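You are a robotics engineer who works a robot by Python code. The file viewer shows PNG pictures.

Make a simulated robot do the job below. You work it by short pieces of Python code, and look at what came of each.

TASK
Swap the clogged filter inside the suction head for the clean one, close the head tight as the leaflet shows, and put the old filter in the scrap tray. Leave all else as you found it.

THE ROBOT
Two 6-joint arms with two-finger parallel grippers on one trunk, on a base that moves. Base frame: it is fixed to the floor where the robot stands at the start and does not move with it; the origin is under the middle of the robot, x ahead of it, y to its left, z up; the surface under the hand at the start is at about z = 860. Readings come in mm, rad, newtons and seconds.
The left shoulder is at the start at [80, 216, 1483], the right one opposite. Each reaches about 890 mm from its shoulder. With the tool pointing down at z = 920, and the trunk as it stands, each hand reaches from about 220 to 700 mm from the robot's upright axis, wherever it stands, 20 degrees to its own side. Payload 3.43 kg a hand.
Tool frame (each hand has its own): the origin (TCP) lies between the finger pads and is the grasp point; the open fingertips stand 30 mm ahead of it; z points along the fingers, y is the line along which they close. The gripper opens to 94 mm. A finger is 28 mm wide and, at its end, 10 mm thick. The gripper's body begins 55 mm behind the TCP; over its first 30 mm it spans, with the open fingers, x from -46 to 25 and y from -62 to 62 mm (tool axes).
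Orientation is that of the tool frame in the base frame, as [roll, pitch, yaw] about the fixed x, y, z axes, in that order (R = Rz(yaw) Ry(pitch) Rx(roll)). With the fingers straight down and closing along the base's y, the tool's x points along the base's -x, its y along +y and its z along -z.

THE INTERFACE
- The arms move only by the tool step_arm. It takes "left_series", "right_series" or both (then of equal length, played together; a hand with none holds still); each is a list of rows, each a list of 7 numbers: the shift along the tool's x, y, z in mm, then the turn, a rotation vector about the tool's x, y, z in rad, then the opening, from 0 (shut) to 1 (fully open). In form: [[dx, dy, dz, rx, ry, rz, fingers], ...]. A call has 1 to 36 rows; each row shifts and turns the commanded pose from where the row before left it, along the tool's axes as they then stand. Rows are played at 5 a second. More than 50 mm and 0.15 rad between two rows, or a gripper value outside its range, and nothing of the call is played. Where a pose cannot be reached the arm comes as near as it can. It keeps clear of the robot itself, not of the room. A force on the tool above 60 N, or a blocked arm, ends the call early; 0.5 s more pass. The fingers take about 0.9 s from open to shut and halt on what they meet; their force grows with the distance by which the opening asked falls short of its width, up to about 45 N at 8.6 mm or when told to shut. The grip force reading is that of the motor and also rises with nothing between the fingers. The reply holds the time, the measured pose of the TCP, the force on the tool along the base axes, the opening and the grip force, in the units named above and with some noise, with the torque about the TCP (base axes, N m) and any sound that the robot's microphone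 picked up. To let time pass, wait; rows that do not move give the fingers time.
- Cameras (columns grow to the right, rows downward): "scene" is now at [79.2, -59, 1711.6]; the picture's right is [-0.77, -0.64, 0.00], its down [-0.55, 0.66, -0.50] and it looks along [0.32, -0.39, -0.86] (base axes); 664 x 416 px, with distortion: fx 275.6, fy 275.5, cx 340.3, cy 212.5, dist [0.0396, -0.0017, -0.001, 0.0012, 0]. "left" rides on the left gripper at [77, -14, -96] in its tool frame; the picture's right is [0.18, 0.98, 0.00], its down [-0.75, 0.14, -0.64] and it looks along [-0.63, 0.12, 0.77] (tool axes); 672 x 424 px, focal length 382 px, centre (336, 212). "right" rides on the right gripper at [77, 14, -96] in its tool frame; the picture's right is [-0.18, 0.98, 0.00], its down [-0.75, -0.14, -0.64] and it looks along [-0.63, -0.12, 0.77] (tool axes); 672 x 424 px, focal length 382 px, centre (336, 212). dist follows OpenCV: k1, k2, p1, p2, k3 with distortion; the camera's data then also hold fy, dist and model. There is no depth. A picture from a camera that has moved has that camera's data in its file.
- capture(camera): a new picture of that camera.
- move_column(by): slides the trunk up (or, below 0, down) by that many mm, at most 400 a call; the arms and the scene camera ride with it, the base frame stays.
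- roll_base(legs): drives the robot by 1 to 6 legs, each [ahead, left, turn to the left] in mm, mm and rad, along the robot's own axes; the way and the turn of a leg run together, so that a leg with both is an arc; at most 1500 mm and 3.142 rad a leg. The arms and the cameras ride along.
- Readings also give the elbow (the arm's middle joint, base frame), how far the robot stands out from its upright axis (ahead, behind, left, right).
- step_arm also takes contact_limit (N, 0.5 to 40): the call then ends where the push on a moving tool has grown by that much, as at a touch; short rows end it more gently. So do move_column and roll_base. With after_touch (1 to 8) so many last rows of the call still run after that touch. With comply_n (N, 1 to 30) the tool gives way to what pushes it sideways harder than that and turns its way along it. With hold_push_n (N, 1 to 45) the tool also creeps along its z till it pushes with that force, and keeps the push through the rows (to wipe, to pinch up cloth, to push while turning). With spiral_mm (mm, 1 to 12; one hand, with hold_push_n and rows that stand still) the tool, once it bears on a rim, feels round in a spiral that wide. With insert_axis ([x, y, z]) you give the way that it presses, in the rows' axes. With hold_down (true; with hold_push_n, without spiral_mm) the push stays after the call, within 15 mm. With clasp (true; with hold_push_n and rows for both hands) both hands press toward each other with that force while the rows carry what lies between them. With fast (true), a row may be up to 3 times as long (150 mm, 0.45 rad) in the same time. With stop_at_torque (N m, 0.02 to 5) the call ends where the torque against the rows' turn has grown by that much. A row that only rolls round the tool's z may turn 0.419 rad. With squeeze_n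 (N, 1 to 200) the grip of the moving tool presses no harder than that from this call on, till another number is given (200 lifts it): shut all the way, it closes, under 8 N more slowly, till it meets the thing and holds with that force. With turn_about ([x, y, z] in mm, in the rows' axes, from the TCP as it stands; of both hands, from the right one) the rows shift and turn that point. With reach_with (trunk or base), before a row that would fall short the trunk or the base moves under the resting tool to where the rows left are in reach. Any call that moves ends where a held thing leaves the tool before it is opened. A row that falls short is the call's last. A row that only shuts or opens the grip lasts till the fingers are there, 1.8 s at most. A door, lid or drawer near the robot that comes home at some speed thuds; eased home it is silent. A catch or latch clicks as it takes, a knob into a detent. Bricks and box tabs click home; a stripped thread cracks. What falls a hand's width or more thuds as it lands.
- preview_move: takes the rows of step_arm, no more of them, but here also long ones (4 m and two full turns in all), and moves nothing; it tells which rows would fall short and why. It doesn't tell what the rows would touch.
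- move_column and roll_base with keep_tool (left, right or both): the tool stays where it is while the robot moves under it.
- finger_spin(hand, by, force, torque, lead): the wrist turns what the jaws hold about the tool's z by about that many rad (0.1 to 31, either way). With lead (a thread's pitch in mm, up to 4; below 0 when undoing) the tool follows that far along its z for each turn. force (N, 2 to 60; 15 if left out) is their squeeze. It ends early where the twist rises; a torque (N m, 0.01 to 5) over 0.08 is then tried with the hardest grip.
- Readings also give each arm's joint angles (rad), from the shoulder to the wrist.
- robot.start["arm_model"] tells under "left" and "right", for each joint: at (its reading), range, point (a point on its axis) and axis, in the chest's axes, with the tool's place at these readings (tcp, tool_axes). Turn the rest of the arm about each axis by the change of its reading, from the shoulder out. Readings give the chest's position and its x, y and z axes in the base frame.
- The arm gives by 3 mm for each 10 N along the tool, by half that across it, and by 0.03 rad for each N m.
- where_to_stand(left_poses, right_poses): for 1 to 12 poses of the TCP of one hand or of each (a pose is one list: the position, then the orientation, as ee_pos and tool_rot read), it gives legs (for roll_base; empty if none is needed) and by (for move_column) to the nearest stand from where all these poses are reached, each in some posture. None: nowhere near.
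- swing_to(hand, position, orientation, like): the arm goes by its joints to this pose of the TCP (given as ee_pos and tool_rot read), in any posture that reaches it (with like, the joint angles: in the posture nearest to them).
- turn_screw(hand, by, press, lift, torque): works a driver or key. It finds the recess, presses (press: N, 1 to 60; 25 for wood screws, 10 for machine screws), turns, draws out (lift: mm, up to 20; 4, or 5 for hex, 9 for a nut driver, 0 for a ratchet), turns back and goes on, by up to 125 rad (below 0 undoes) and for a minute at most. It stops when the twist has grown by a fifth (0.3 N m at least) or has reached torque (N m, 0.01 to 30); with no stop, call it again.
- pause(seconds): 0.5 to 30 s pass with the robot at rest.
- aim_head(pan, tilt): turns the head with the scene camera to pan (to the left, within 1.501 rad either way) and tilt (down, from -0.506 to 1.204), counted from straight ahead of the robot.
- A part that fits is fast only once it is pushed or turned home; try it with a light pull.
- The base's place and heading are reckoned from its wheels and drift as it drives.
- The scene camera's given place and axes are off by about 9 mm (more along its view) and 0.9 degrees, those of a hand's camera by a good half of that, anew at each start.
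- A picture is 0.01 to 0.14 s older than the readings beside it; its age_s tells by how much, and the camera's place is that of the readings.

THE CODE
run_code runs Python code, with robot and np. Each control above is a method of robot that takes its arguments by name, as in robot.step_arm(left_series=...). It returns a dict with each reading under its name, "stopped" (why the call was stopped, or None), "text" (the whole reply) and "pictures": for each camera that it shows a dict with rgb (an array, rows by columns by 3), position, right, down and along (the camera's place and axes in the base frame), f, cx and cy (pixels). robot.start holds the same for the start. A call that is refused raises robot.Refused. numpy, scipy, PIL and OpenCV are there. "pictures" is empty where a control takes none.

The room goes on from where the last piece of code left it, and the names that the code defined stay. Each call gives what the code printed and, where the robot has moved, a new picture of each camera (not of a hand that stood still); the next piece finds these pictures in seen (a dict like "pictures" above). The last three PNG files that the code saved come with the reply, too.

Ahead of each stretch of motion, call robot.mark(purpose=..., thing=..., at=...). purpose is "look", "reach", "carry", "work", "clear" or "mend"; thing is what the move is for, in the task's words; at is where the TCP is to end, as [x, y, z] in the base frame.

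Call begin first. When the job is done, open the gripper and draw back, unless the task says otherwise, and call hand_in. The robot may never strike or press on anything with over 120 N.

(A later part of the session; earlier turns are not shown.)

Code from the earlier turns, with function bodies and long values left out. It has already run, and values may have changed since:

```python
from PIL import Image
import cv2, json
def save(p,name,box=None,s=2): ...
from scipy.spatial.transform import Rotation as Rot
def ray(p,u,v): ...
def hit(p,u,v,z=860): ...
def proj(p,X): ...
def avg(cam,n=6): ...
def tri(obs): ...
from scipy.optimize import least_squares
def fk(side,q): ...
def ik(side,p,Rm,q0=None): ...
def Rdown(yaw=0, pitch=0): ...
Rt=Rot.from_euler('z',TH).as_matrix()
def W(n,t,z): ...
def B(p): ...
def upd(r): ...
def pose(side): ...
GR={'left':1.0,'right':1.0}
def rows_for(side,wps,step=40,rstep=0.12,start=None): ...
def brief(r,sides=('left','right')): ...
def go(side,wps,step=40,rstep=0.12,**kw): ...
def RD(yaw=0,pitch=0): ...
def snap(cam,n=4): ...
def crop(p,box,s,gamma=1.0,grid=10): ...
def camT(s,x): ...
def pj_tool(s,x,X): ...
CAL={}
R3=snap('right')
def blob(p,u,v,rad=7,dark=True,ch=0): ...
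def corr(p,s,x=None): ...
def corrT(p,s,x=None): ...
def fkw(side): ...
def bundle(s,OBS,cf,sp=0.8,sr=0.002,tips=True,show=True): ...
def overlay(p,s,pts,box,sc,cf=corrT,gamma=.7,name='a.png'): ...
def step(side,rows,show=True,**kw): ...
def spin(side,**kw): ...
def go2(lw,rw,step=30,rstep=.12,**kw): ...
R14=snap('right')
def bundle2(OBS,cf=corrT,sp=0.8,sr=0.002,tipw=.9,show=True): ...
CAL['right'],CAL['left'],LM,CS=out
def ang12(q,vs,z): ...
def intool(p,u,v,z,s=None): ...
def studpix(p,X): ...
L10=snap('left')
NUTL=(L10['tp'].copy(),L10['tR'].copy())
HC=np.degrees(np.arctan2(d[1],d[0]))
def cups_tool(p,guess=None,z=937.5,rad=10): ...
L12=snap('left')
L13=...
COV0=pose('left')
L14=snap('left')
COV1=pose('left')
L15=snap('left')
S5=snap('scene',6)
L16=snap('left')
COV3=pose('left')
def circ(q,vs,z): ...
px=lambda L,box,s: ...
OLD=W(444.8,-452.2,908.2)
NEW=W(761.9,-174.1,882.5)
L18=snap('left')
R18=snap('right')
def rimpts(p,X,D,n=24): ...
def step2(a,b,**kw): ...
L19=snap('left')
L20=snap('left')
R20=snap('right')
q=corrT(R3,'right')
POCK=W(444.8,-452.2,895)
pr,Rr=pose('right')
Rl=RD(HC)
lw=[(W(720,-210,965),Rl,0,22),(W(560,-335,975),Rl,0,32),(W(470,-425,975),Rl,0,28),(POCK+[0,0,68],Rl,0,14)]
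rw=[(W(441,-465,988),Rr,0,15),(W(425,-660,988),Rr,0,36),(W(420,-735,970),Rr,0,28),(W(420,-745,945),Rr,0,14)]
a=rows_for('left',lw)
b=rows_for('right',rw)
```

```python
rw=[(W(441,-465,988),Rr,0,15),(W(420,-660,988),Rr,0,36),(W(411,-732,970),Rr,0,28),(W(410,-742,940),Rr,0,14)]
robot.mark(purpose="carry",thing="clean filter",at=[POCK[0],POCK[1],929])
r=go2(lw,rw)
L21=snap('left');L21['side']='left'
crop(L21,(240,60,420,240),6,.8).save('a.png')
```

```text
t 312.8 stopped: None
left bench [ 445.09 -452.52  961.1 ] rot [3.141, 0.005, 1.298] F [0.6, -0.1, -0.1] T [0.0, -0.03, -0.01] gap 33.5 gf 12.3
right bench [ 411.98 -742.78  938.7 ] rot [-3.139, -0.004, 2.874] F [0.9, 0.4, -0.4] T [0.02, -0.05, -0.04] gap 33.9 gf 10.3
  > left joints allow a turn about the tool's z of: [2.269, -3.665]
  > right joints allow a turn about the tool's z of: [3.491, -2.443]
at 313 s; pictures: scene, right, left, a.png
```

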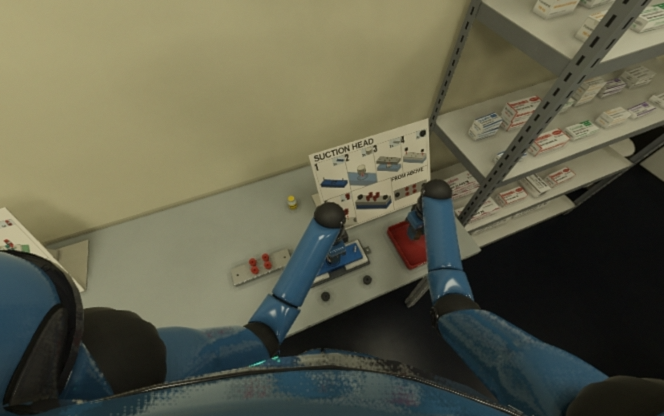

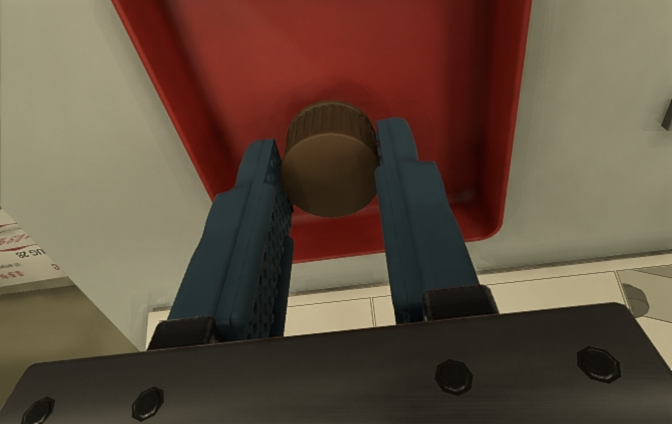

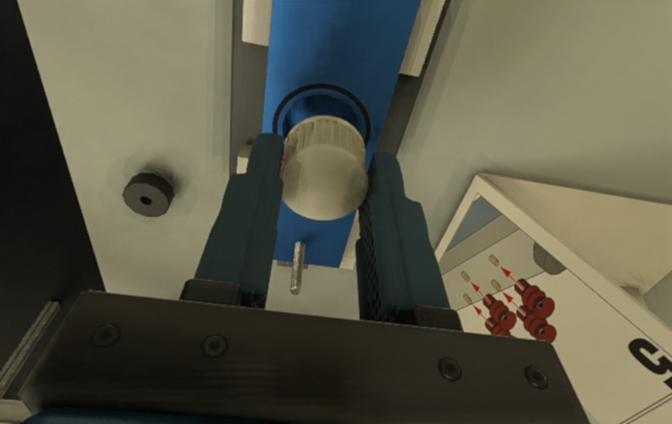

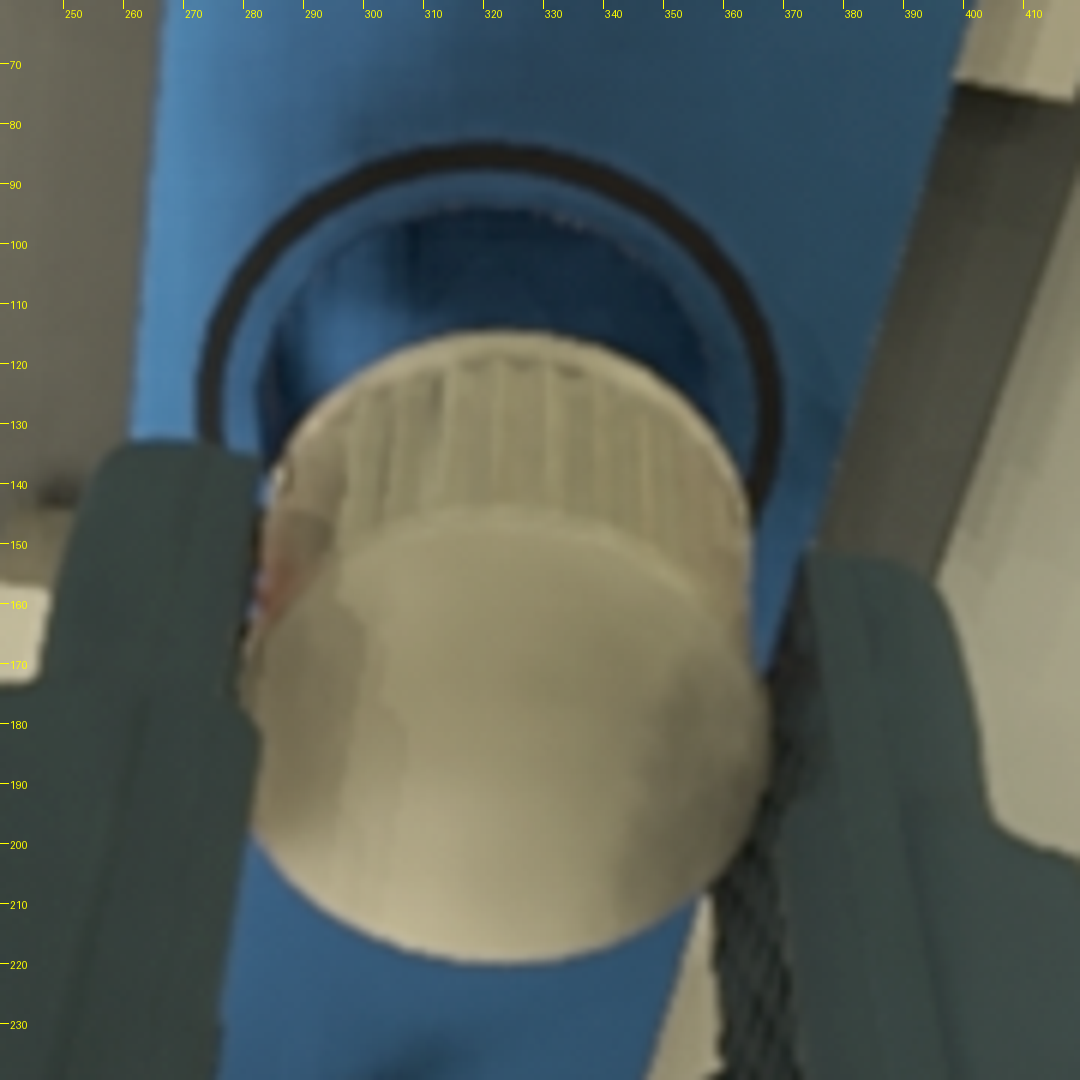

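```python
q=corrT(L21,'left');bx=(240,60)
ring=px([(490,140),(196,385),(783,410),(285,215),(700,230),(380,160),(610,168)],bx,6)
cbot=px([(505,328),(310,420),(700,425),(400,352),(610,352),(752,530),(262,530)],bx,6)
a=circ(q,ring,895.2);b=circ(q,cbot,L21['tp'][2]-45.2);print(a,b)
dW=Rt@np.r_[(a[0]-b[0])[:2],0];dT=L21['tR'].T@dW;print(dT)
r=step('left',[[dT[0]/2,dT[1]/2,6,0,0,0,0],[dT[0]/2,dT[1]/2,6,0,0,0,0],[0,0,5,0,0,0,0]],contact_limit=4)
L22=snap('left');L22['side']='left'
crop(L22,(240,60,420,240),6,.8).save('a.png')
```

```text
(array([ 443.7 , -453.82,  895.2 ]), np.float64(46.32), np.float64(0.1)) (array([ 445.31, -452.56,  915.9 ]), np.float64(35.05), np.float64(0.21))
[-1.27 -1.59  0.01]
t 313.8 stopped: None
left bench [ 442.56 -452.37  943.9 ] rot [-3.141, 0.005, 1.298] F [0.5, -0.2, -0.2] T [0.0, 0.02, 0.0] gap 33.5 gf 12.3
  > left joints allow a turn about the tool's z of: [2.269, -3.665]
at 314 s; pictures: scene, left, a.png
```

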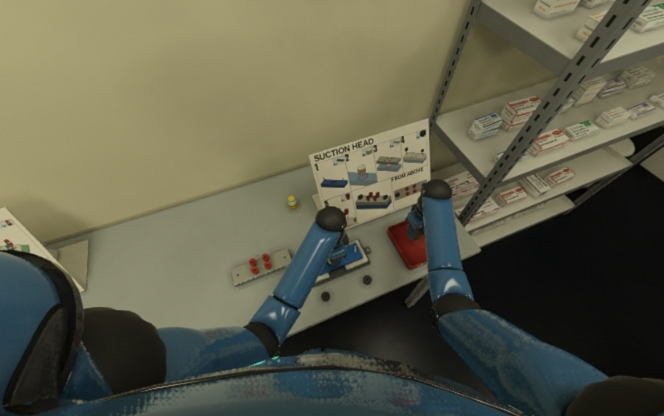

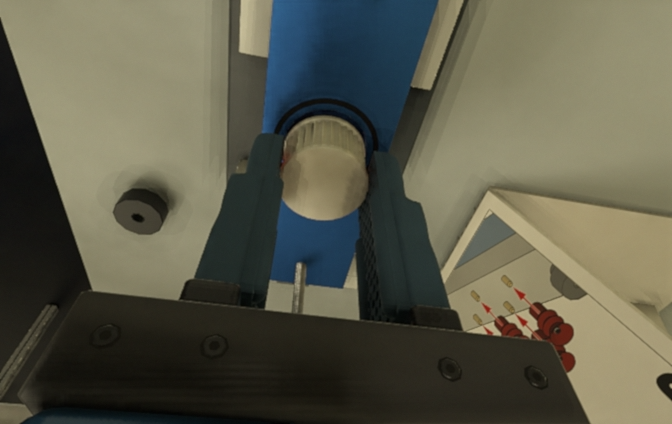

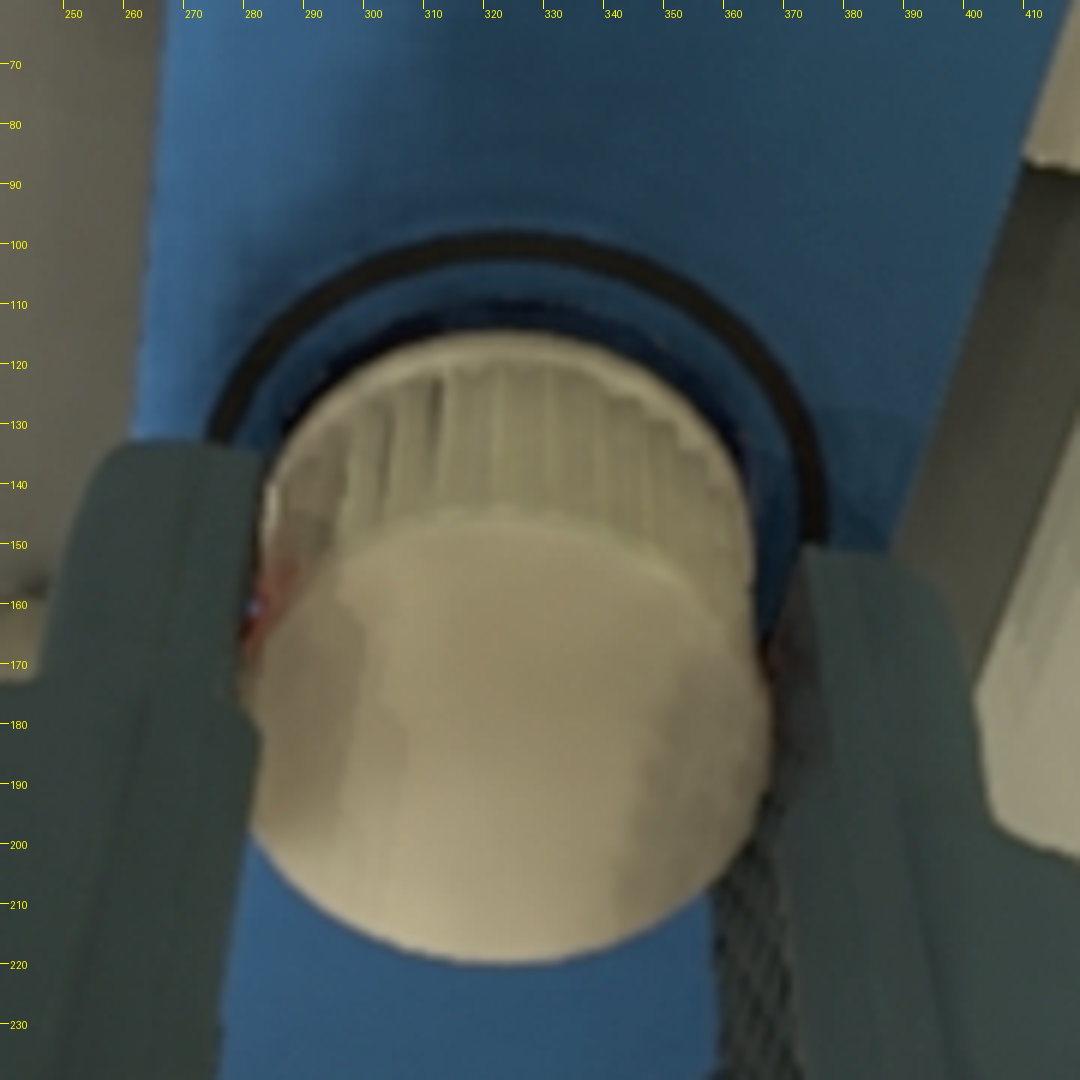

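```python
def edge_fit(p,X0,D0,z,angs,sign,ch=None,w=2.0):
    """refine a circle's edge: sign>0 brighter outside"""
    from scipy.ndimage import map_coordinates,gaussian_filter
    q=corrT(p,p['side']);a=p['rgb'].astype(float);a=a.mean(2) if ch is None else a[:,:,ch];vs=[]
    for an in angs:
        e=Rt@np.array([np.cos(np.radians(an)),np.sin(np.radians(an)),0]);rr=np.linspace(D0/2-w,D0/2+w,61)
        uv=np.array([proj(q,np.r_[X0[:2],z]+e*x) for x in rr])
        g=np.gradient(gaussian_filter(map_coordinates(a,[uv[:,1],uv[:,0]],order=1),2))*sign
        vs.append(uv[np.argmax(g[4:-4])+4])
    return circ(q,vs,z)
for p in(L21,L22):
    for z in(894,895.2):
        print('ring',edge_fit(p,W(443.7,-453,0),46.6,z,range(25,175,10),+1,ch=2,w=1.8))
    print('foot',edge_fit(p,p['tp'],35,p['tp'][2]-45.2,range(35,150,10),-1,ch=0))
```

```text
ring (array([ 443.87, -454.27,  894.  ]), np.float64(46.44), np.float64(0.04))
ring (array([ 443.71, -453.66,  895.2 ]), np.float64(46.19), np.float64(0.06))
foot (array([ 445.36, -452.8 ,  915.9 ]), np.float64(35.41), np.float64(0.05))
ring (array([ 443.15, -453.1 ,  894.  ]), np.float64(46.71), np.float64(0.05))
ring (array([ 443.05, -452.51,  895.2 ]), np.float64(46.55), np.float64(0.04))
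foot (array([ 442.7 , -452.71,  898.7 ]), np.float64(35.48), np.float64(0.05))
at 314 s; pictures: none, as the robot has not moved
```

```python
r=step('left',[[0,.3,2.5,0,0,0,0]]+[[0,0,2.5,0,0,0,0]]*3+[[0,0,1.5,0,0,0,0]]*6,contact_limit=3)
L23=snap('left');L23['side']='left'
crop(L23,(240,60,420,240),6,.8).save('a.png')
```

```text
t 316.0 stopped: stopped in row 8 (left hand): the force on the tool changed by as much as was asked; the commanded pose now lies on the row's line, as far along as the tool got
left bench [ 443.16 -453.45  929.1 ] rot [-3.141, 0.005, 1.298] F [0.4, 0.6, 1.5] T [0.04, 0.01, 0.03] gap 33.5 gf 11.3
  > left joints allow a turn about the tool's z of: [2.269, -3.665]
  > stopped in row 8 (left hand): the force on the tool changed by as much as was asked; the commanded pose now lies on the row's line, as far along as the tool got
at 316 s; pictures: scene, left, a.png
```

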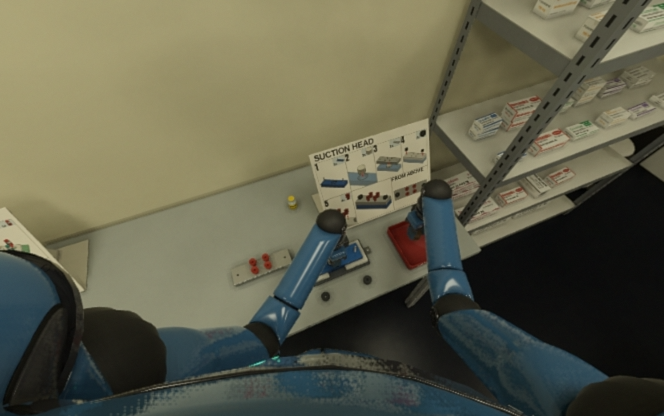

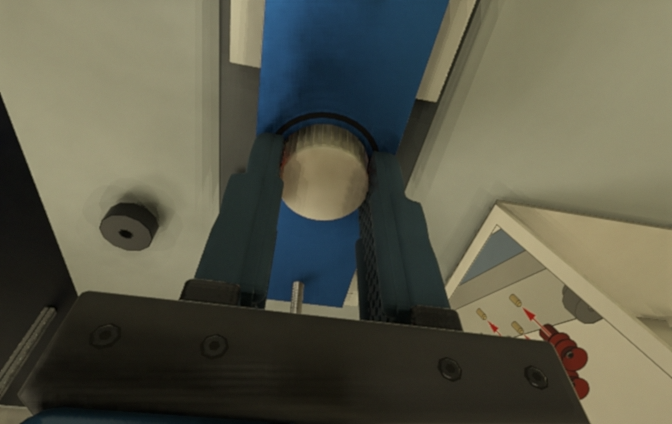

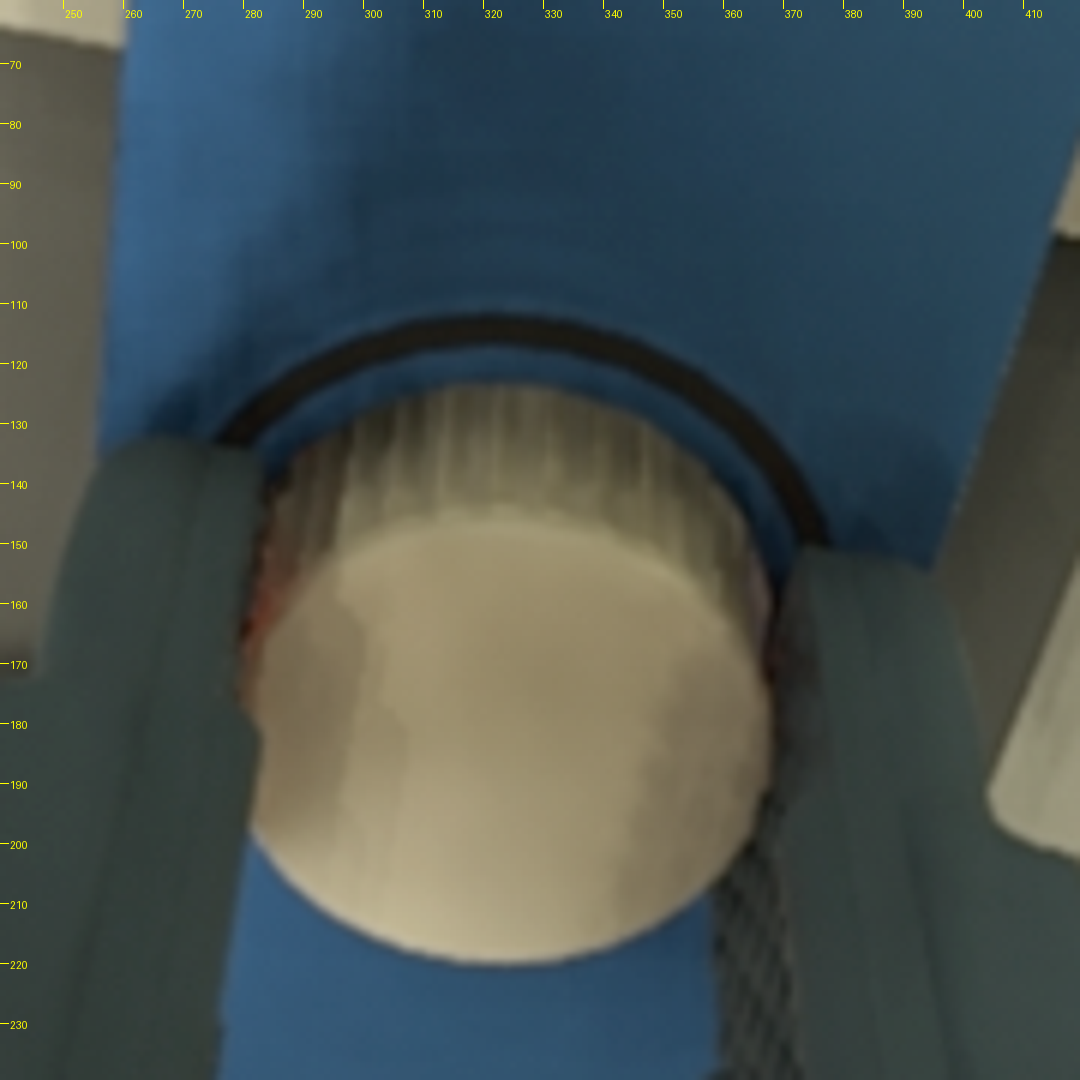

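```python
robot.mark(purpose="clear",thing="clean filter",at=list(W(443,-453,965)))
r=step('left',[[0,0,0,0,0,0,.55]],show=False)
L24=snap('left');L24['side']='left'
p,Rm=pose('left');pc,Rc=COV3;print(B(pc))
robot.mark(purpose="reach",thing="cover of the suction head",at=list(pc))
wps=[(p+[0,0,18],Rm,.58,9),(p+[0,0,40],Rm,.65,12),(W(470,-390,972),Rc,.75,26),(W(515,-262,962),Rc,.8,32),(pc+[0,0,48],Rc,.8,16),(pc+[0,0,25],Rc,.8,12)]
r=go('left',wps)
L25=snap('left');L25['side']='left';S6=snap('scene',6)
crop(L24,(240,60,420,240),5,.8).save('a.png');crop(S6,(280,220,400,320),8,grid=0).save('b.png')
def cups_pose(p,guess):
    """cup centres in the tool frame: the plane's depth is found from their known spacing"""
    uv={k:blob(p,*guess[k],rad=9) for k in guess};c,M=camT(p['side'],CAL[p['side']])
    model={k:Rot.from_euler('z',-np.radians(HC)).as_matrix()@(B(LM[k])-np.mean([B(LM[j]) for j in uv],0)) for k in uv}
    def f(x):
        Rz=Rot.from_rotvec([x[4],x[5],x[3]]).as_matrix()
        return np.r_[np.concatenate([pj_tool(p['side'],CAL[p['side']],x[:3]+Rz@(np.array([-1,1,0])*model[k]))-uv[k] for k in uv]),x[4:]/.02]
    o=least_squares(f,np.zeros(6));return np.r_[o.x[:3],np.degrees(o.x[3:])],uv
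g13={'cup1':(272,268),'cup2':(351.5,277.5),'cup3':(285,172.5),'cup4':(382,187.5)}
for p_ in(L13,L14,L15,L16): print(cups_pose(p_,g13)[0])
ref=cups_pose(L16,g13)
q16=corrT(L16,'left');q25=corrT(L25,'left')
g25={k:proj(q25,hit(q16,*ref[1][k],L16['tp'][2]-ref[0][2])) for k in g13}
cp=cups_pose(L25,g25);print(cp)
```

```text
[ 524.94 -236.29  894.5 ]
t 320.8 stopped: None
left bench [ 526.79 -236.62  922.7 ] rot [-3.14, -0.002, 1.298] F [0.4, -0.8, 0.0] T [0.0, 0.04, 0.0] gap 75.5 gf 0.0
  > left joints allow a turn about the tool's z of: [1.571, -4.189]
[ 1.3   0.31 -5.99  0.12 -0.1  -0.04]
[ 1.29  0.32 -5.99  0.11 -0.06 -0.03]
[ 1.35  0.3  -6.    0.15  0.06 -0.03]
[ 2.19  0.25 -6.17  0.14  0.05 -0.08]
(array([ 4.1 , -1.9 , 21.51,  0.16,  0.03, -0.07]), {'cup1': (np.float64(275.57), np.float64(211.74)), 'cup2': (np.float64(344.93), np.float64(221.61)), 'cup3': (np.float64(287.33), np.float64(118.74)), 'cup4': (np.float64(369.91), np.float64(133.24))})
at 321 s; pictures: scene, left, a.png, b.png
```

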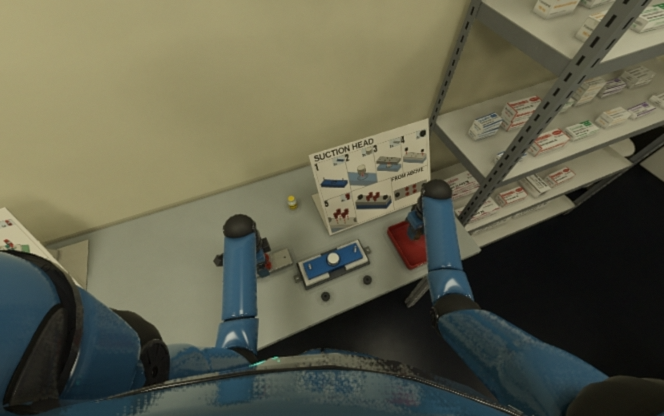

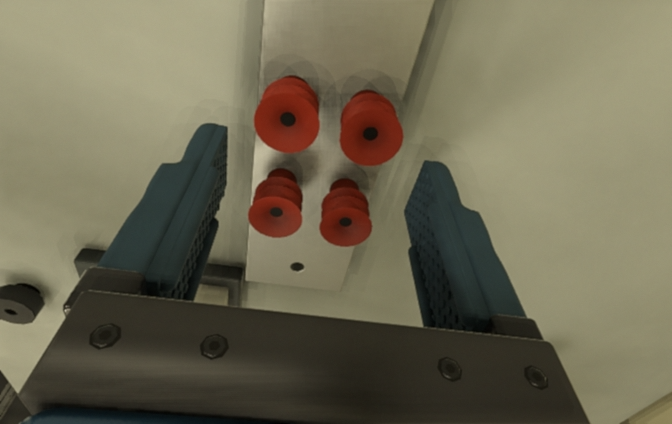

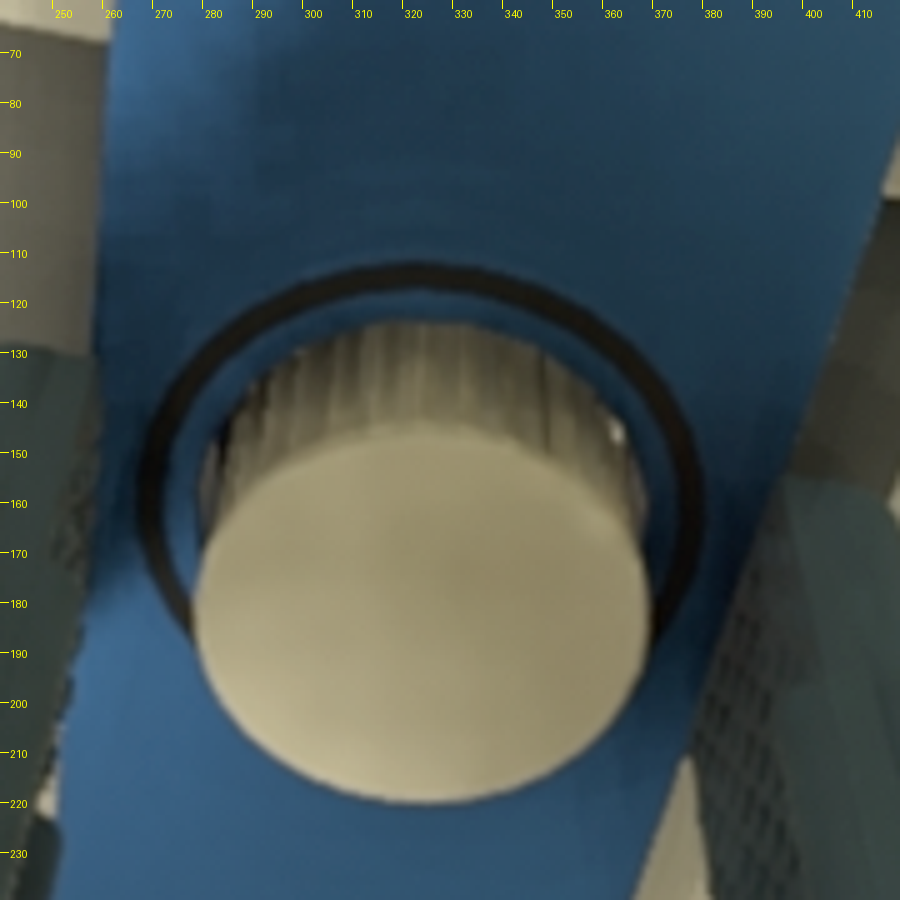

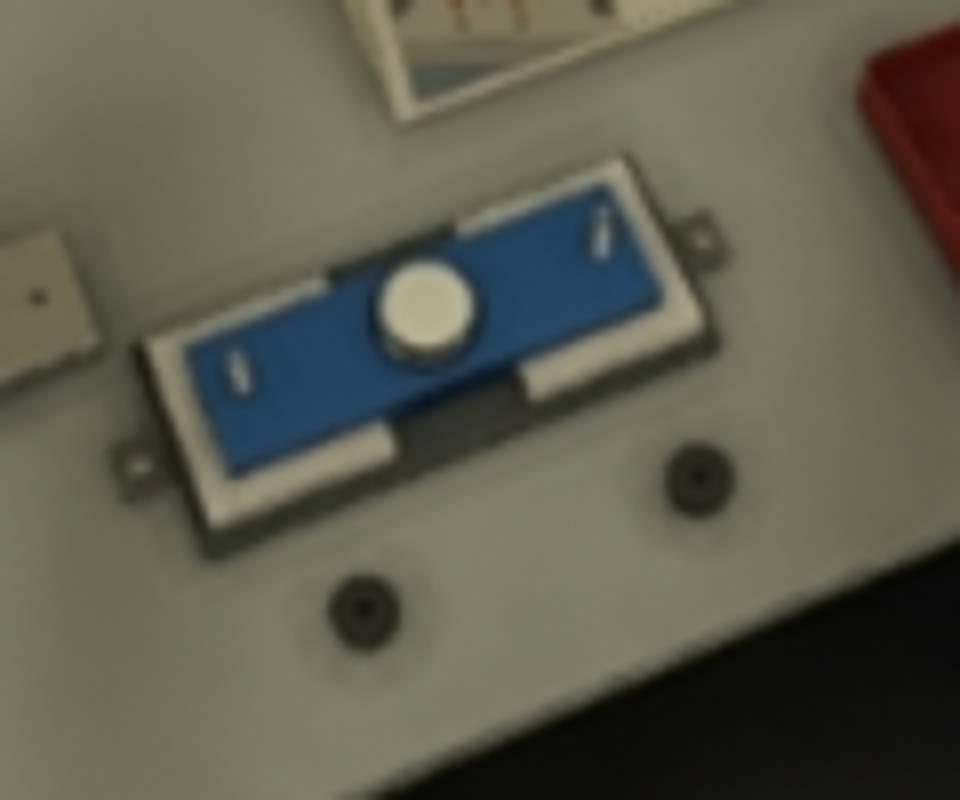

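```python
r=step('left',[[1.4,-1.1,9,0,0,0,.78],[1.4,-1.1,9,0,0,0,.75],[0,0,6,0,0,0,.72],[0,0,3.5,0,0,0,.7],[0,0,0,0,0,0,0]],squeeze_n=200)
L26=snap('left');L26['side']='left';cp=cups_pose(L26,g13);print(cp[0])
```

```text
t 323.5 stopped: None
left bench [ 525.85 -233.87  893.5 ] rot [-3.138, -0.004, 1.296] F [-2.5, -0.1, -0.5] T [-0.43, 0.0, -0.09] gap 55.8 gf 45.4
  > left joints allow a turn about the tool's z of: [1.571, -4.189]
[ 1.03  0.23 -6.84  0.14  0.02 -0.05]
at 324 s; pictures: scene, left
```

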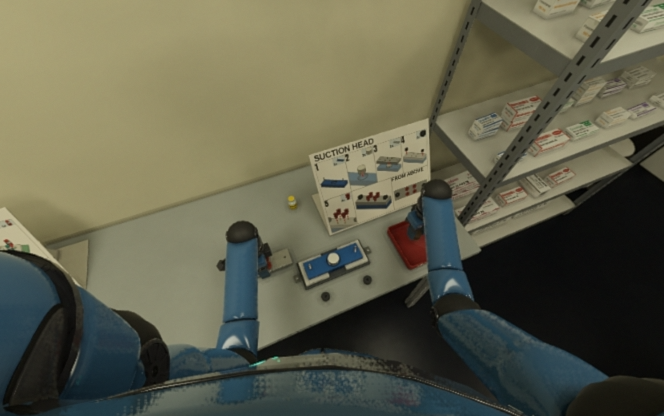

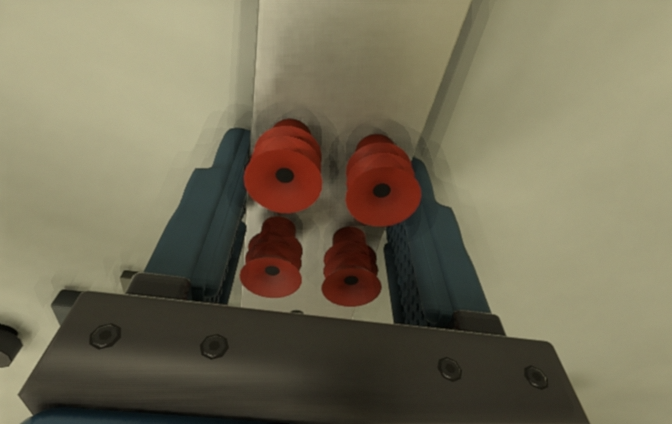

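```python
robot.mark(purpose="carry",thing="cover of the suction head",at=list(COV0[0]))
p,Rm=pose('left');p1,R1=COV1
wps=[(p+[0,0,20],R1,0,10),(W(522,-240,955),R1,0,22),(W(505,-275,984),R1,0,25),(W(452,-420,985),R1,0,32),(p1+[0,0,4],R1,0,14),(p1+[0,0,-2],R1,0,6)]
r=go('left',wps)
L27=snap('left');L27['side']='left';print(cups_pose(L27,g13)[0])
def relpose(pa,pb,feats,win=9):
    """pose of the tool in picture pb, from still features known in picture pa; feats: (u,v,z)"""
    from scipy.ndimage import map_coordinates
    s=pa['side'];qa=corrT(pa,s);qb=corrT(pb,s);A=pa['rgb'].astype(np.float32).mean(2);Bm=pb['rgb'].astype(np.float32).mean(2);obs=[]
    for u,v,z in feats:
        X=hit(qa,u,v,z);ub,vb=proj(qb,X)
        # warp pa's patch to pb's view through the level plane
        gy,gx=np.mgrid[-win:win+1,-win:win+1];u0,v0=round(ub),round(vb)
        src=np.array([proj(qa,hit(qb,u0+x,v0+y,z)) for x,y in zip(gx.ravel(),gy.ravel())])
        T=map_coordinates(A,[src[:,1],src[:,0]],order=1,mode='nearest').reshape(gx.shape).astype(np.float32)
        S_=cv2.getRectSubPix(Bm,(2*win+1+20,2*win+1+20),(float(u0),float(v0)))
        m=cv2.matchTemplate(S_,T,cv2.TM_CCOEFF_NORMED);j,i=np.unravel_index(m.argmax(),m.shape)
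        if not(0<i<20 and 0<j<20): print('edge',u,v);continue
        di=.5*(m[j,i-1]-m[j,i+1])/(m[j,i-1]-2*m[j,i]+m[j,i+1]);dj=.5*(m[j-1,i]-m[j+1,i])/(m[j-1,i]-2*m[j,i]+m[j+1,i])
        obs.append((X,np.array([ub+i-10+di,vb+j-10+dj]),m.max()))
    def f(x):
        q=dict(pb);q['tp']=pb['tp']+x[:3];q['tR']=Rot.from_rotvec(x[3:]).as_matrix()@pb['tR'];q=corrT(q,s)
        return np.r_[np.concatenate([(proj(q,X)-uv)/.25 for X,uv,_ in obs]),x[:3]/1.5,x[3:]/.003]
    o=least_squares(f,np.zeros(6),loss='soft_l1');x=o.x
    print('match',[round(float(m),2) for _,_,m in obs],'res',o.fun[:-6]*.25)
    return pb['tp']+x[:3],Rot.from_rotvec(x[3:]).as_matrix()@pb['tR']
F14=[(156,184,874),(476,157,860),(254,26,882),(490,241,897),(492,265,905),(631,274,860),(51,303,760),(533,283,925)]
tp_,tR_=relpose(L14,L27,F14)
print('true-ish offset from lift-off pose (tool axes)',tR_.T@(L14['tp']-tp_),np.degrees(Rot.from_matrix(tR_.T@L14['tR']).as_rotvec()))
Image.fromarray(np.vstack([L14['rgb'],L27['rgb']])).resize((1008,1272)).save('a.png')
```

```text
t 327.0 stopped: None
left bench [ 441.79 -454.13  974.8 ] rot [3.137, -0.003, 1.298] F [0.1, -0.2, -4.8] T [-0.02, 0.01, 0.04] gap 55.8 gf 45.1
  > left joints allow a turn about the tool's z of: [2.269, -3.665]
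[ 0.93  0.26 -6.79  0.12 -0.11 -0.09]
match [0.98, 0.97, 0.77, 0.97, 0.96, 0.98, 0.97, 0.93] res [-0.9  -0.35  0.18 -0.13  0.13 -0.03  0.19  0.23 -0.12  0.07 -0.15 -0.05
  0.7   0.58 -0.15  0.05]
true-ish offset from lift-off pose (tool axes) [-0.89  2.46 -2.12] [0.38 0.19 0.04]
at 327 s; pictures: scene, left, a.png
```

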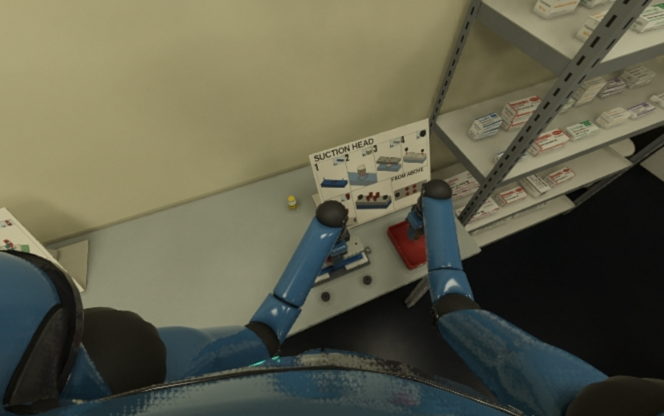

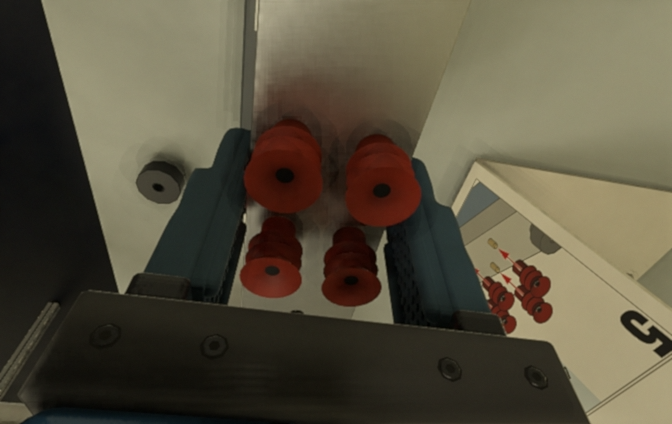

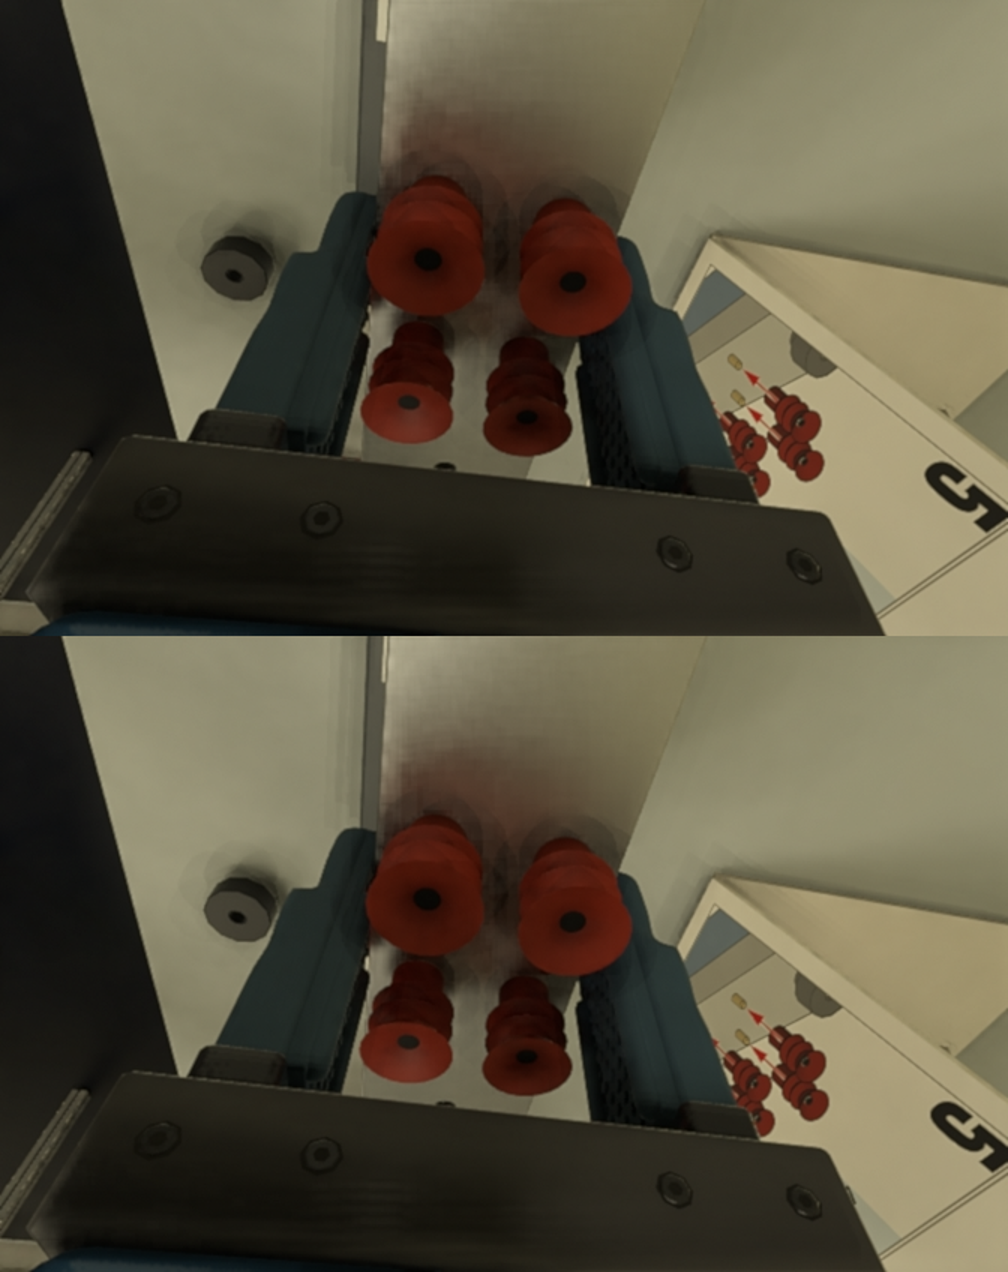

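```python
F21=[(146,200,874),(477,174,860),(493,259,897),(496,285,905),(465,275,888),(635,291,860),(53,300,760),(534,303,925)]
F23=[(124,233,874),(497,200,860),(516,298,897),(481,314,888),(48,312,760),(493,226,868)]
F12=[(497,200,860),(516,298,897),(48,312,760),(493,226,868),(568,352,925)]
def cover_off(p,ref,F,target):
    tp_,tR_=relpose(ref,p,F);c=cups_pose(p,g13)[0]
    bottom=tp_+tR_@(c[:3]+[0,0,42.5])
    ax=tR_@Rot.from_euler('z',c[3],degrees=True).apply([-1,0,0]);ax=B(ax)
    d=target-bottom;d[2]=0
    print('cover foot',B(bottom),'heading',np.degrees(np.arctan2(ax[1],ax[0])).round(2),'move (tool)',tR_.T@d)
    return tR_.T@d
rg23=edge_fit(L23,W(443.2,-453,0),46.6,895.2,range(35,150,10),+1,ch=2,w=1.8);print(rg23,edge_fit(L24,W(443.2,-453,0),46.6,895.2,range(-10,190,10),+1,ch=2,w=1.8))
c12=cups_pose(L12,{k:(u+2.5,v+2) for k,(u,v) in g13.items()})[0];T12=L12['tp']+L12['tR']@(c12[:3]+[0,0,42.5]);print(c12,B(T12))
cover_off(L27,L21,F21,W(443.7,-453.7,0));cover_off(L27,L23,F23,Rt@rg23[0]);cover_off(L27,L12,F12,T12)
cover_off(L14,L21,F21,W(443.7,-453.7,0))
```

```text
(array([ 442.91, -452.6 ,  895.2 ]), np.float64(46.61), np.float64(0.06)) (array([ 442.82, -452.5 ,  895.2 ]), np.float64(46.44), np.float64(0.09))
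[ 1.19  1.05 -6.57  0.06 -0.14 -0.08] [ 444.5  -452.95  895.77]
match [0.98, 0.98, 0.95, 0.91, 0.41, 0.59, 0.98, 0.9] res [-1.7   0.28 -0.37  0.15  0.58 -0.11  0.89  0.31 -2.94 -2.17 -3.6   4.48
  0.66 -0.26  1.55 -0.77]
cover foot [ 441.38 -455.5   939.77] heading -90.53 move (tool) [1.81 2.31 0.07]
edge 48 312
match [0.98, 0.93, 0.86, 0.39, 0.95] res [-0.07  0.    0.32  0.18  0.54 -0.11 -2.05 -1.41 -0.16  0.23]
cover foot [ 441.53 -452.62  938.97] heading -90.96 move (tool) [0.04 1.39 0.  ]
edge 48 312
match [0.91, 0.68, 0.94, 0.79] res [ 0.56 -0.03 -6.63  2.55 -0.25 -0.04  0.27 -0.19]
cover foot [ 442.09 -452.94  940.66] heading -90.74 move (tool) [0.02 2.41 0.01]
match [0.98, 0.98, 0.96, 0.91, 0.46, 0.61, 0.97, 0.88] res [-0.78  0.27 -0.42  0.25  0.67 -0.23  1.24  0.46 -3.56 -0.99 -2.42  5.9
  0.59 -0.27  1.98 -0.88]
cover foot [ 444.16 -456.52  941.51] heading -90.62 move (tool) [ 2.81 -0.49  0.1 ]
at 327 s; pictures: none, as the robot has not moved
```

```python
r=step('left',[[0,2.1,2,0.003,0,0,0],[0,0,2,0,0,0,0]],contact_limit=5)
L28=snap('left');L28['side']='left'
for k in('n1','n2','n3','n4','leafc'): print(k,proj(corrT(L21,'left'),LM[k]),proj(corrT(L14,'left'),LM[k]),proj(corrT(L23,'left'),LM[k]))
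tp_,tR_=relpose(L14,L28,F14)
print(tR_.T@(L14['tp']-tp_),np.degrees(Rot.from_matrix(tR_.T@L14['tR']).as_rotvec()))
F21=[(146,200,874.5),(477,174,860),(493,259,897),(465,275,888.3),(243,40,882)]
F23=[(124,233,874.5),(497,200,860),(516,298,897),(493,226,868)]
cover_off(L28,L21,F21[:4],W(443.7,-453.7,0));cover_off(L28,L23,F23,Rt@rg23[0])
print(B(L28['tp']+L28['tR']@[.93,.26,35.7]))
```

```text
t 327.9 stopped: None
left bench [ 442.86 -455.81  971.2 ] rot [3.135, -0.003, 1.298] F [-1.1, 0.3, -5.8] T [-0.01, -0.01, -0.02] gap 55.8 gf 45.0
  > left joints allow a turn about the tool's z of: [2.269, -3.665]
n1 [469.31 296.99] [466.73 277.48] [486.77 338.68]
n2 [466.78 274.49] [464.22 255.74] [484.18 314.23]
n3 [498.24 283.02] [493.99 262.15] [520.89 327.53]
n4 [495.63 258.37] [491.37 238.43] [518.25 300.51]
leafc [478.04 190.85] [474.39 174.2 ] [498.68 225.14]
match [0.98, 0.95, 0.94, 0.96, 0.91, 0.92, 0.96, 0.91] res [ 0.76 -0.77  0.57  0.1  -0.15 -0.01 -0.05  0.19 -0.04 -0.01  0.22 -0.72
 -0.2   0.32 -0.7   0.1 ]
[-1.2   0.71 -5.37] [0.31 0.46 0.06]
match [0.99, 0.96, 0.95, 0.4] res [ 0.04 -0.04 -0.05 -0.03  0.27 -0.22 -0.25  6.94]
cover foot [ 443.97 -454.07  935.62] heading -90.78 move (tool) [ 0.36 -0.28 -0.  ]
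match [0.98, 0.94, 0.85, 0.96] res [-0.05 -0.05  0.22  0.15  0.1  -0.37 -0.39  0.13]
cover foot [ 443.28 -453.15  935.01] heading -90.83 move (tool) [ 0.54 -0.37 -0.  ]
[ 443.37 -454.78  935.51]
at 328 s; pictures: scene, left
```

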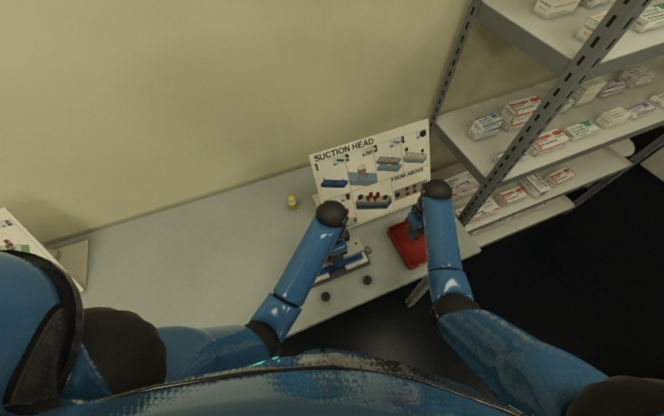

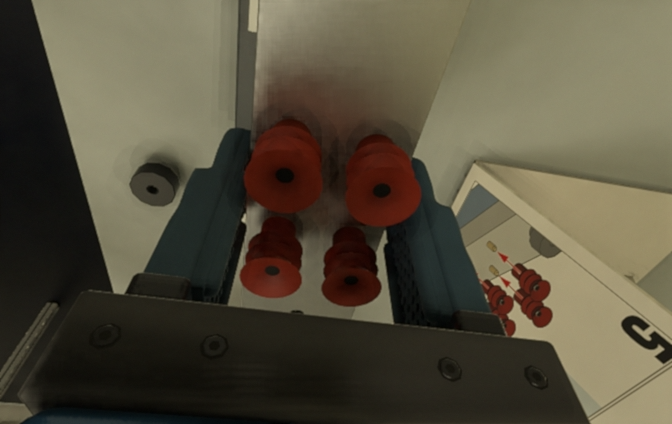

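```python
r=step('left',[[.5,0,2,0,0,-.004,0]]+[[0,0,2,0,0,0,0]]*3+[[0,0,4,0,0,0,0]]*3+[[0,0,3,0,0,0,0]]*5+[[0,0,2,0,0,0,0]]*5,contact_limit=4)
L29=snap('left');L29['side']='left';print(cups_pose(L29,g13)[0])
```

```text
t 331.7 stopped: stopped in row 16 (left hand): the force on the tool changed by as much as was asked; the commanded pose now lies on the row's line, as far along as the tool got
left bench [ 443.6  -454.68  930.7 ] rot [3.136, -0.004, 1.296] F [0.6, 0.4, -4.4] T [-0.02, -0.01, 0.01] gap 55.8 gf 45.1
  > left joints allow a turn about the tool's z of: [2.269, -3.665]
  > stopped in row 16 (left hand): the force on the tool changed by as much as was asked; the commanded pose now lies on the row's line, as far along as the tool got
[ 0.91  0.27 -6.77  0.09 -0.08 -0.06]
at 332 s; pictures: scene, left
```

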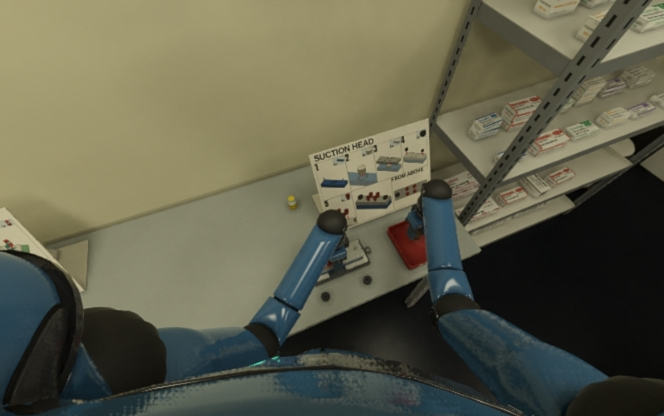

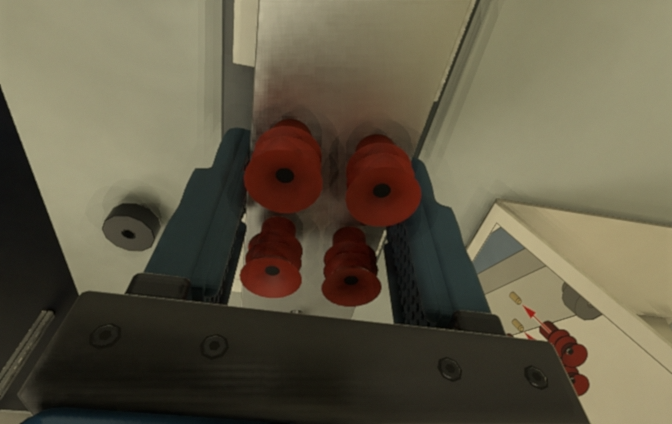

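```python
robot.mark(purpose="clear",thing="cover of the suction head",at=list(W(443.6,-454.5,982)))
r=step('left',[[0,0,0,0,0,0,.78]],show=False)
L30=snap('left');L30['side']='left'
print(cups_pose(L30,g13)[0]);p,Rm=pose('left')
def holepix(p,X,rad=11):
    u,v=proj(corrT(p,p['side']),X);return blob(p,u,v,rad=rad)
crop(L10,(250,110,400,250),5,.5).save('b.png')
pn,Rn=NUTL;print(B(pn))
robot.mark(purpose="reach",thing="left thumb nut",at=list(pn))
wps=[(p+[0,0,22],Rm,.78,11),(p+[0,0,52],Rm,.75,16),(W(400,-425,984),RD(-55),.6),(W(358,-393,962),RD(-15),.48),(pn+[0,0,40],RD(5),.46),(pn+[0,0,22],RD(5),.46,10)]
r=go('left',wps,step=25,rstep=.145)
L31=snap('left');L31['side']='left';crop(L31,(250,90,400,230),6,.5).save('a.png')
```

```text
[ 0.95  0.94 -6.95  0.09  0.05 -0.09]
[ 351.05 -387.86  892.7 ]
t 337.4 stopped: None
left bench [ 350.69 -386.92  914.6 ] rot [3.138, -0.005, 2.975] F [-0.3, -0.1, 0.8] T [0.02, -0.01, -0.02] gap 42.7 gf 0.1
  > left joints allow a turn about the tool's z of: [4.014, -1.745]
at 337 s; pictures: scene, left, b.png, a.png
```

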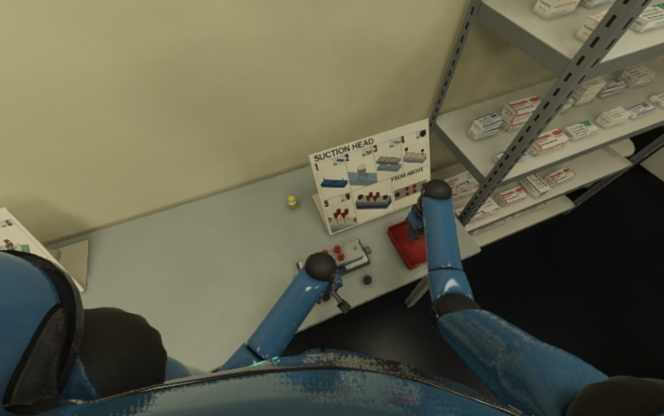

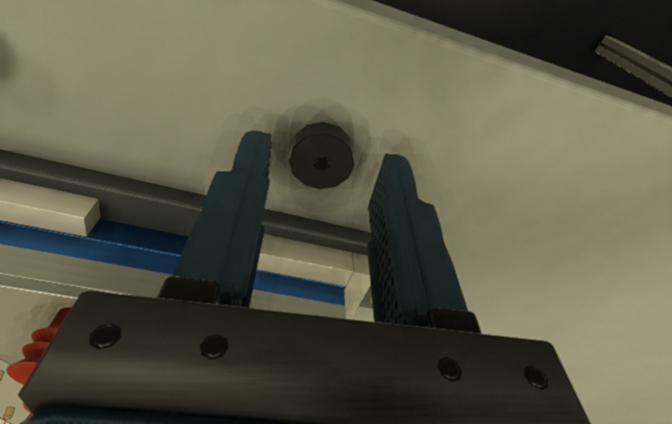

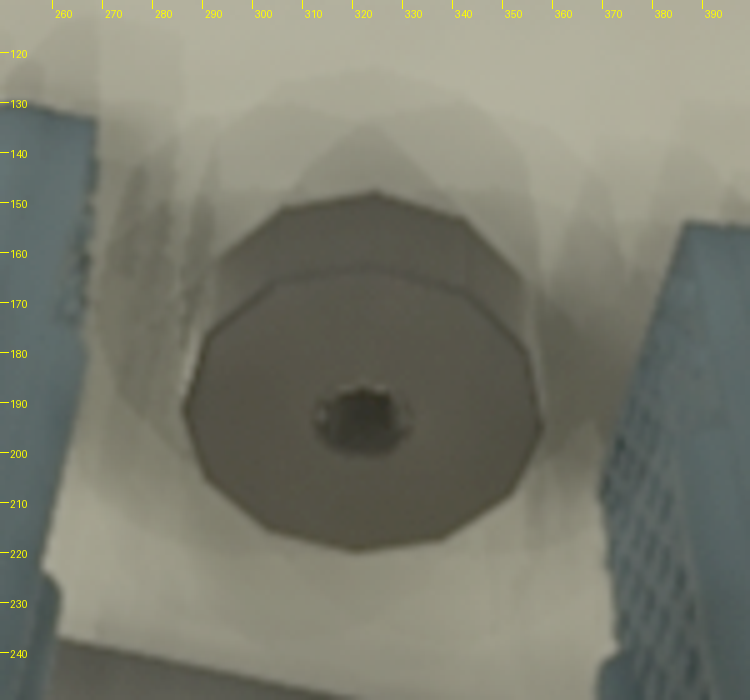

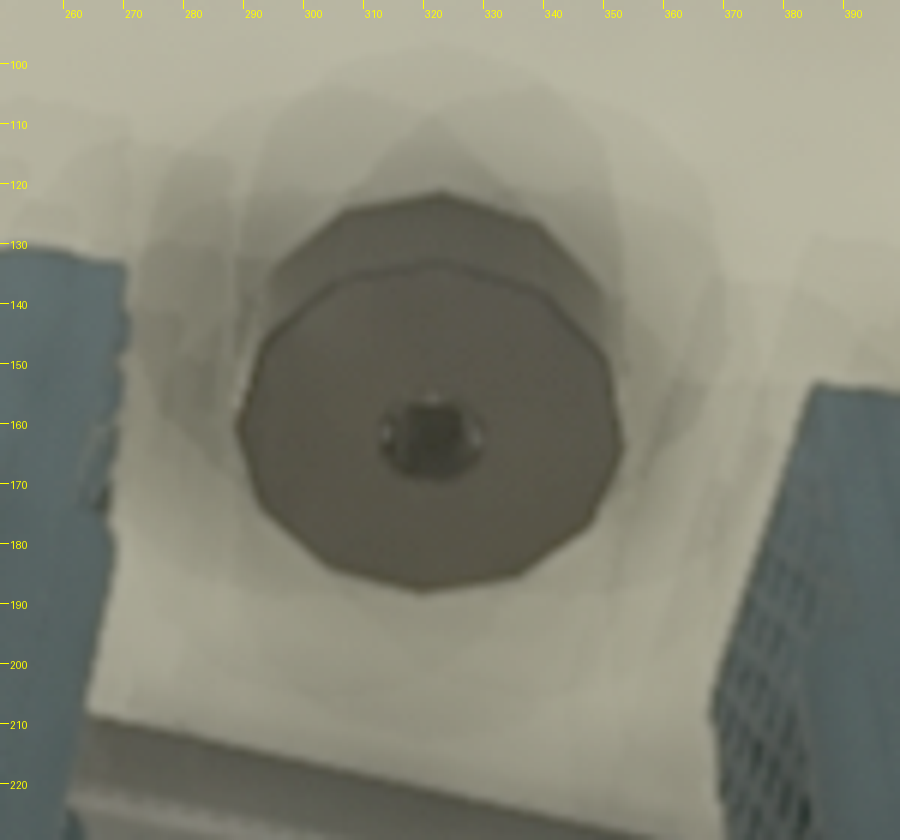

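```python
a,_=intool(L10,322,193.7,874.7);b,_=intool(L31,321.3,162.7,874.7);print(a,b)
d=b-np.array([0,0,a[2]]);print(d);g=.45
r=step('left',[[d[0]/2,d[1]/2,8,0,0,0,g],[d[0]/2,d[1]/2,8,0,0,0,g],[0,0,d[2]-16,0,0,0,g]])
L32=snap('left');L32['side']='left';crop(L32,(250,110,400,250),6,.5).save('a.png')
```

```text
[-1.54  0.27 18.  ] [-1.88 -0.51 39.89]
[-1.88 -0.51 21.89]
t 338.5 stopped: None
left bench [ 353.29 -388.5   892.5 ] rot [3.138, -0.005, 2.975] F [0.3, 0.3, -0.4] T [-0.04, -0.02, 0.0] gap 42.7 gf 0.1
  > left joints allow a turn about the tool's z of: [4.014, -1.745]
at 338 s; pictures: scene, left, a.png
```

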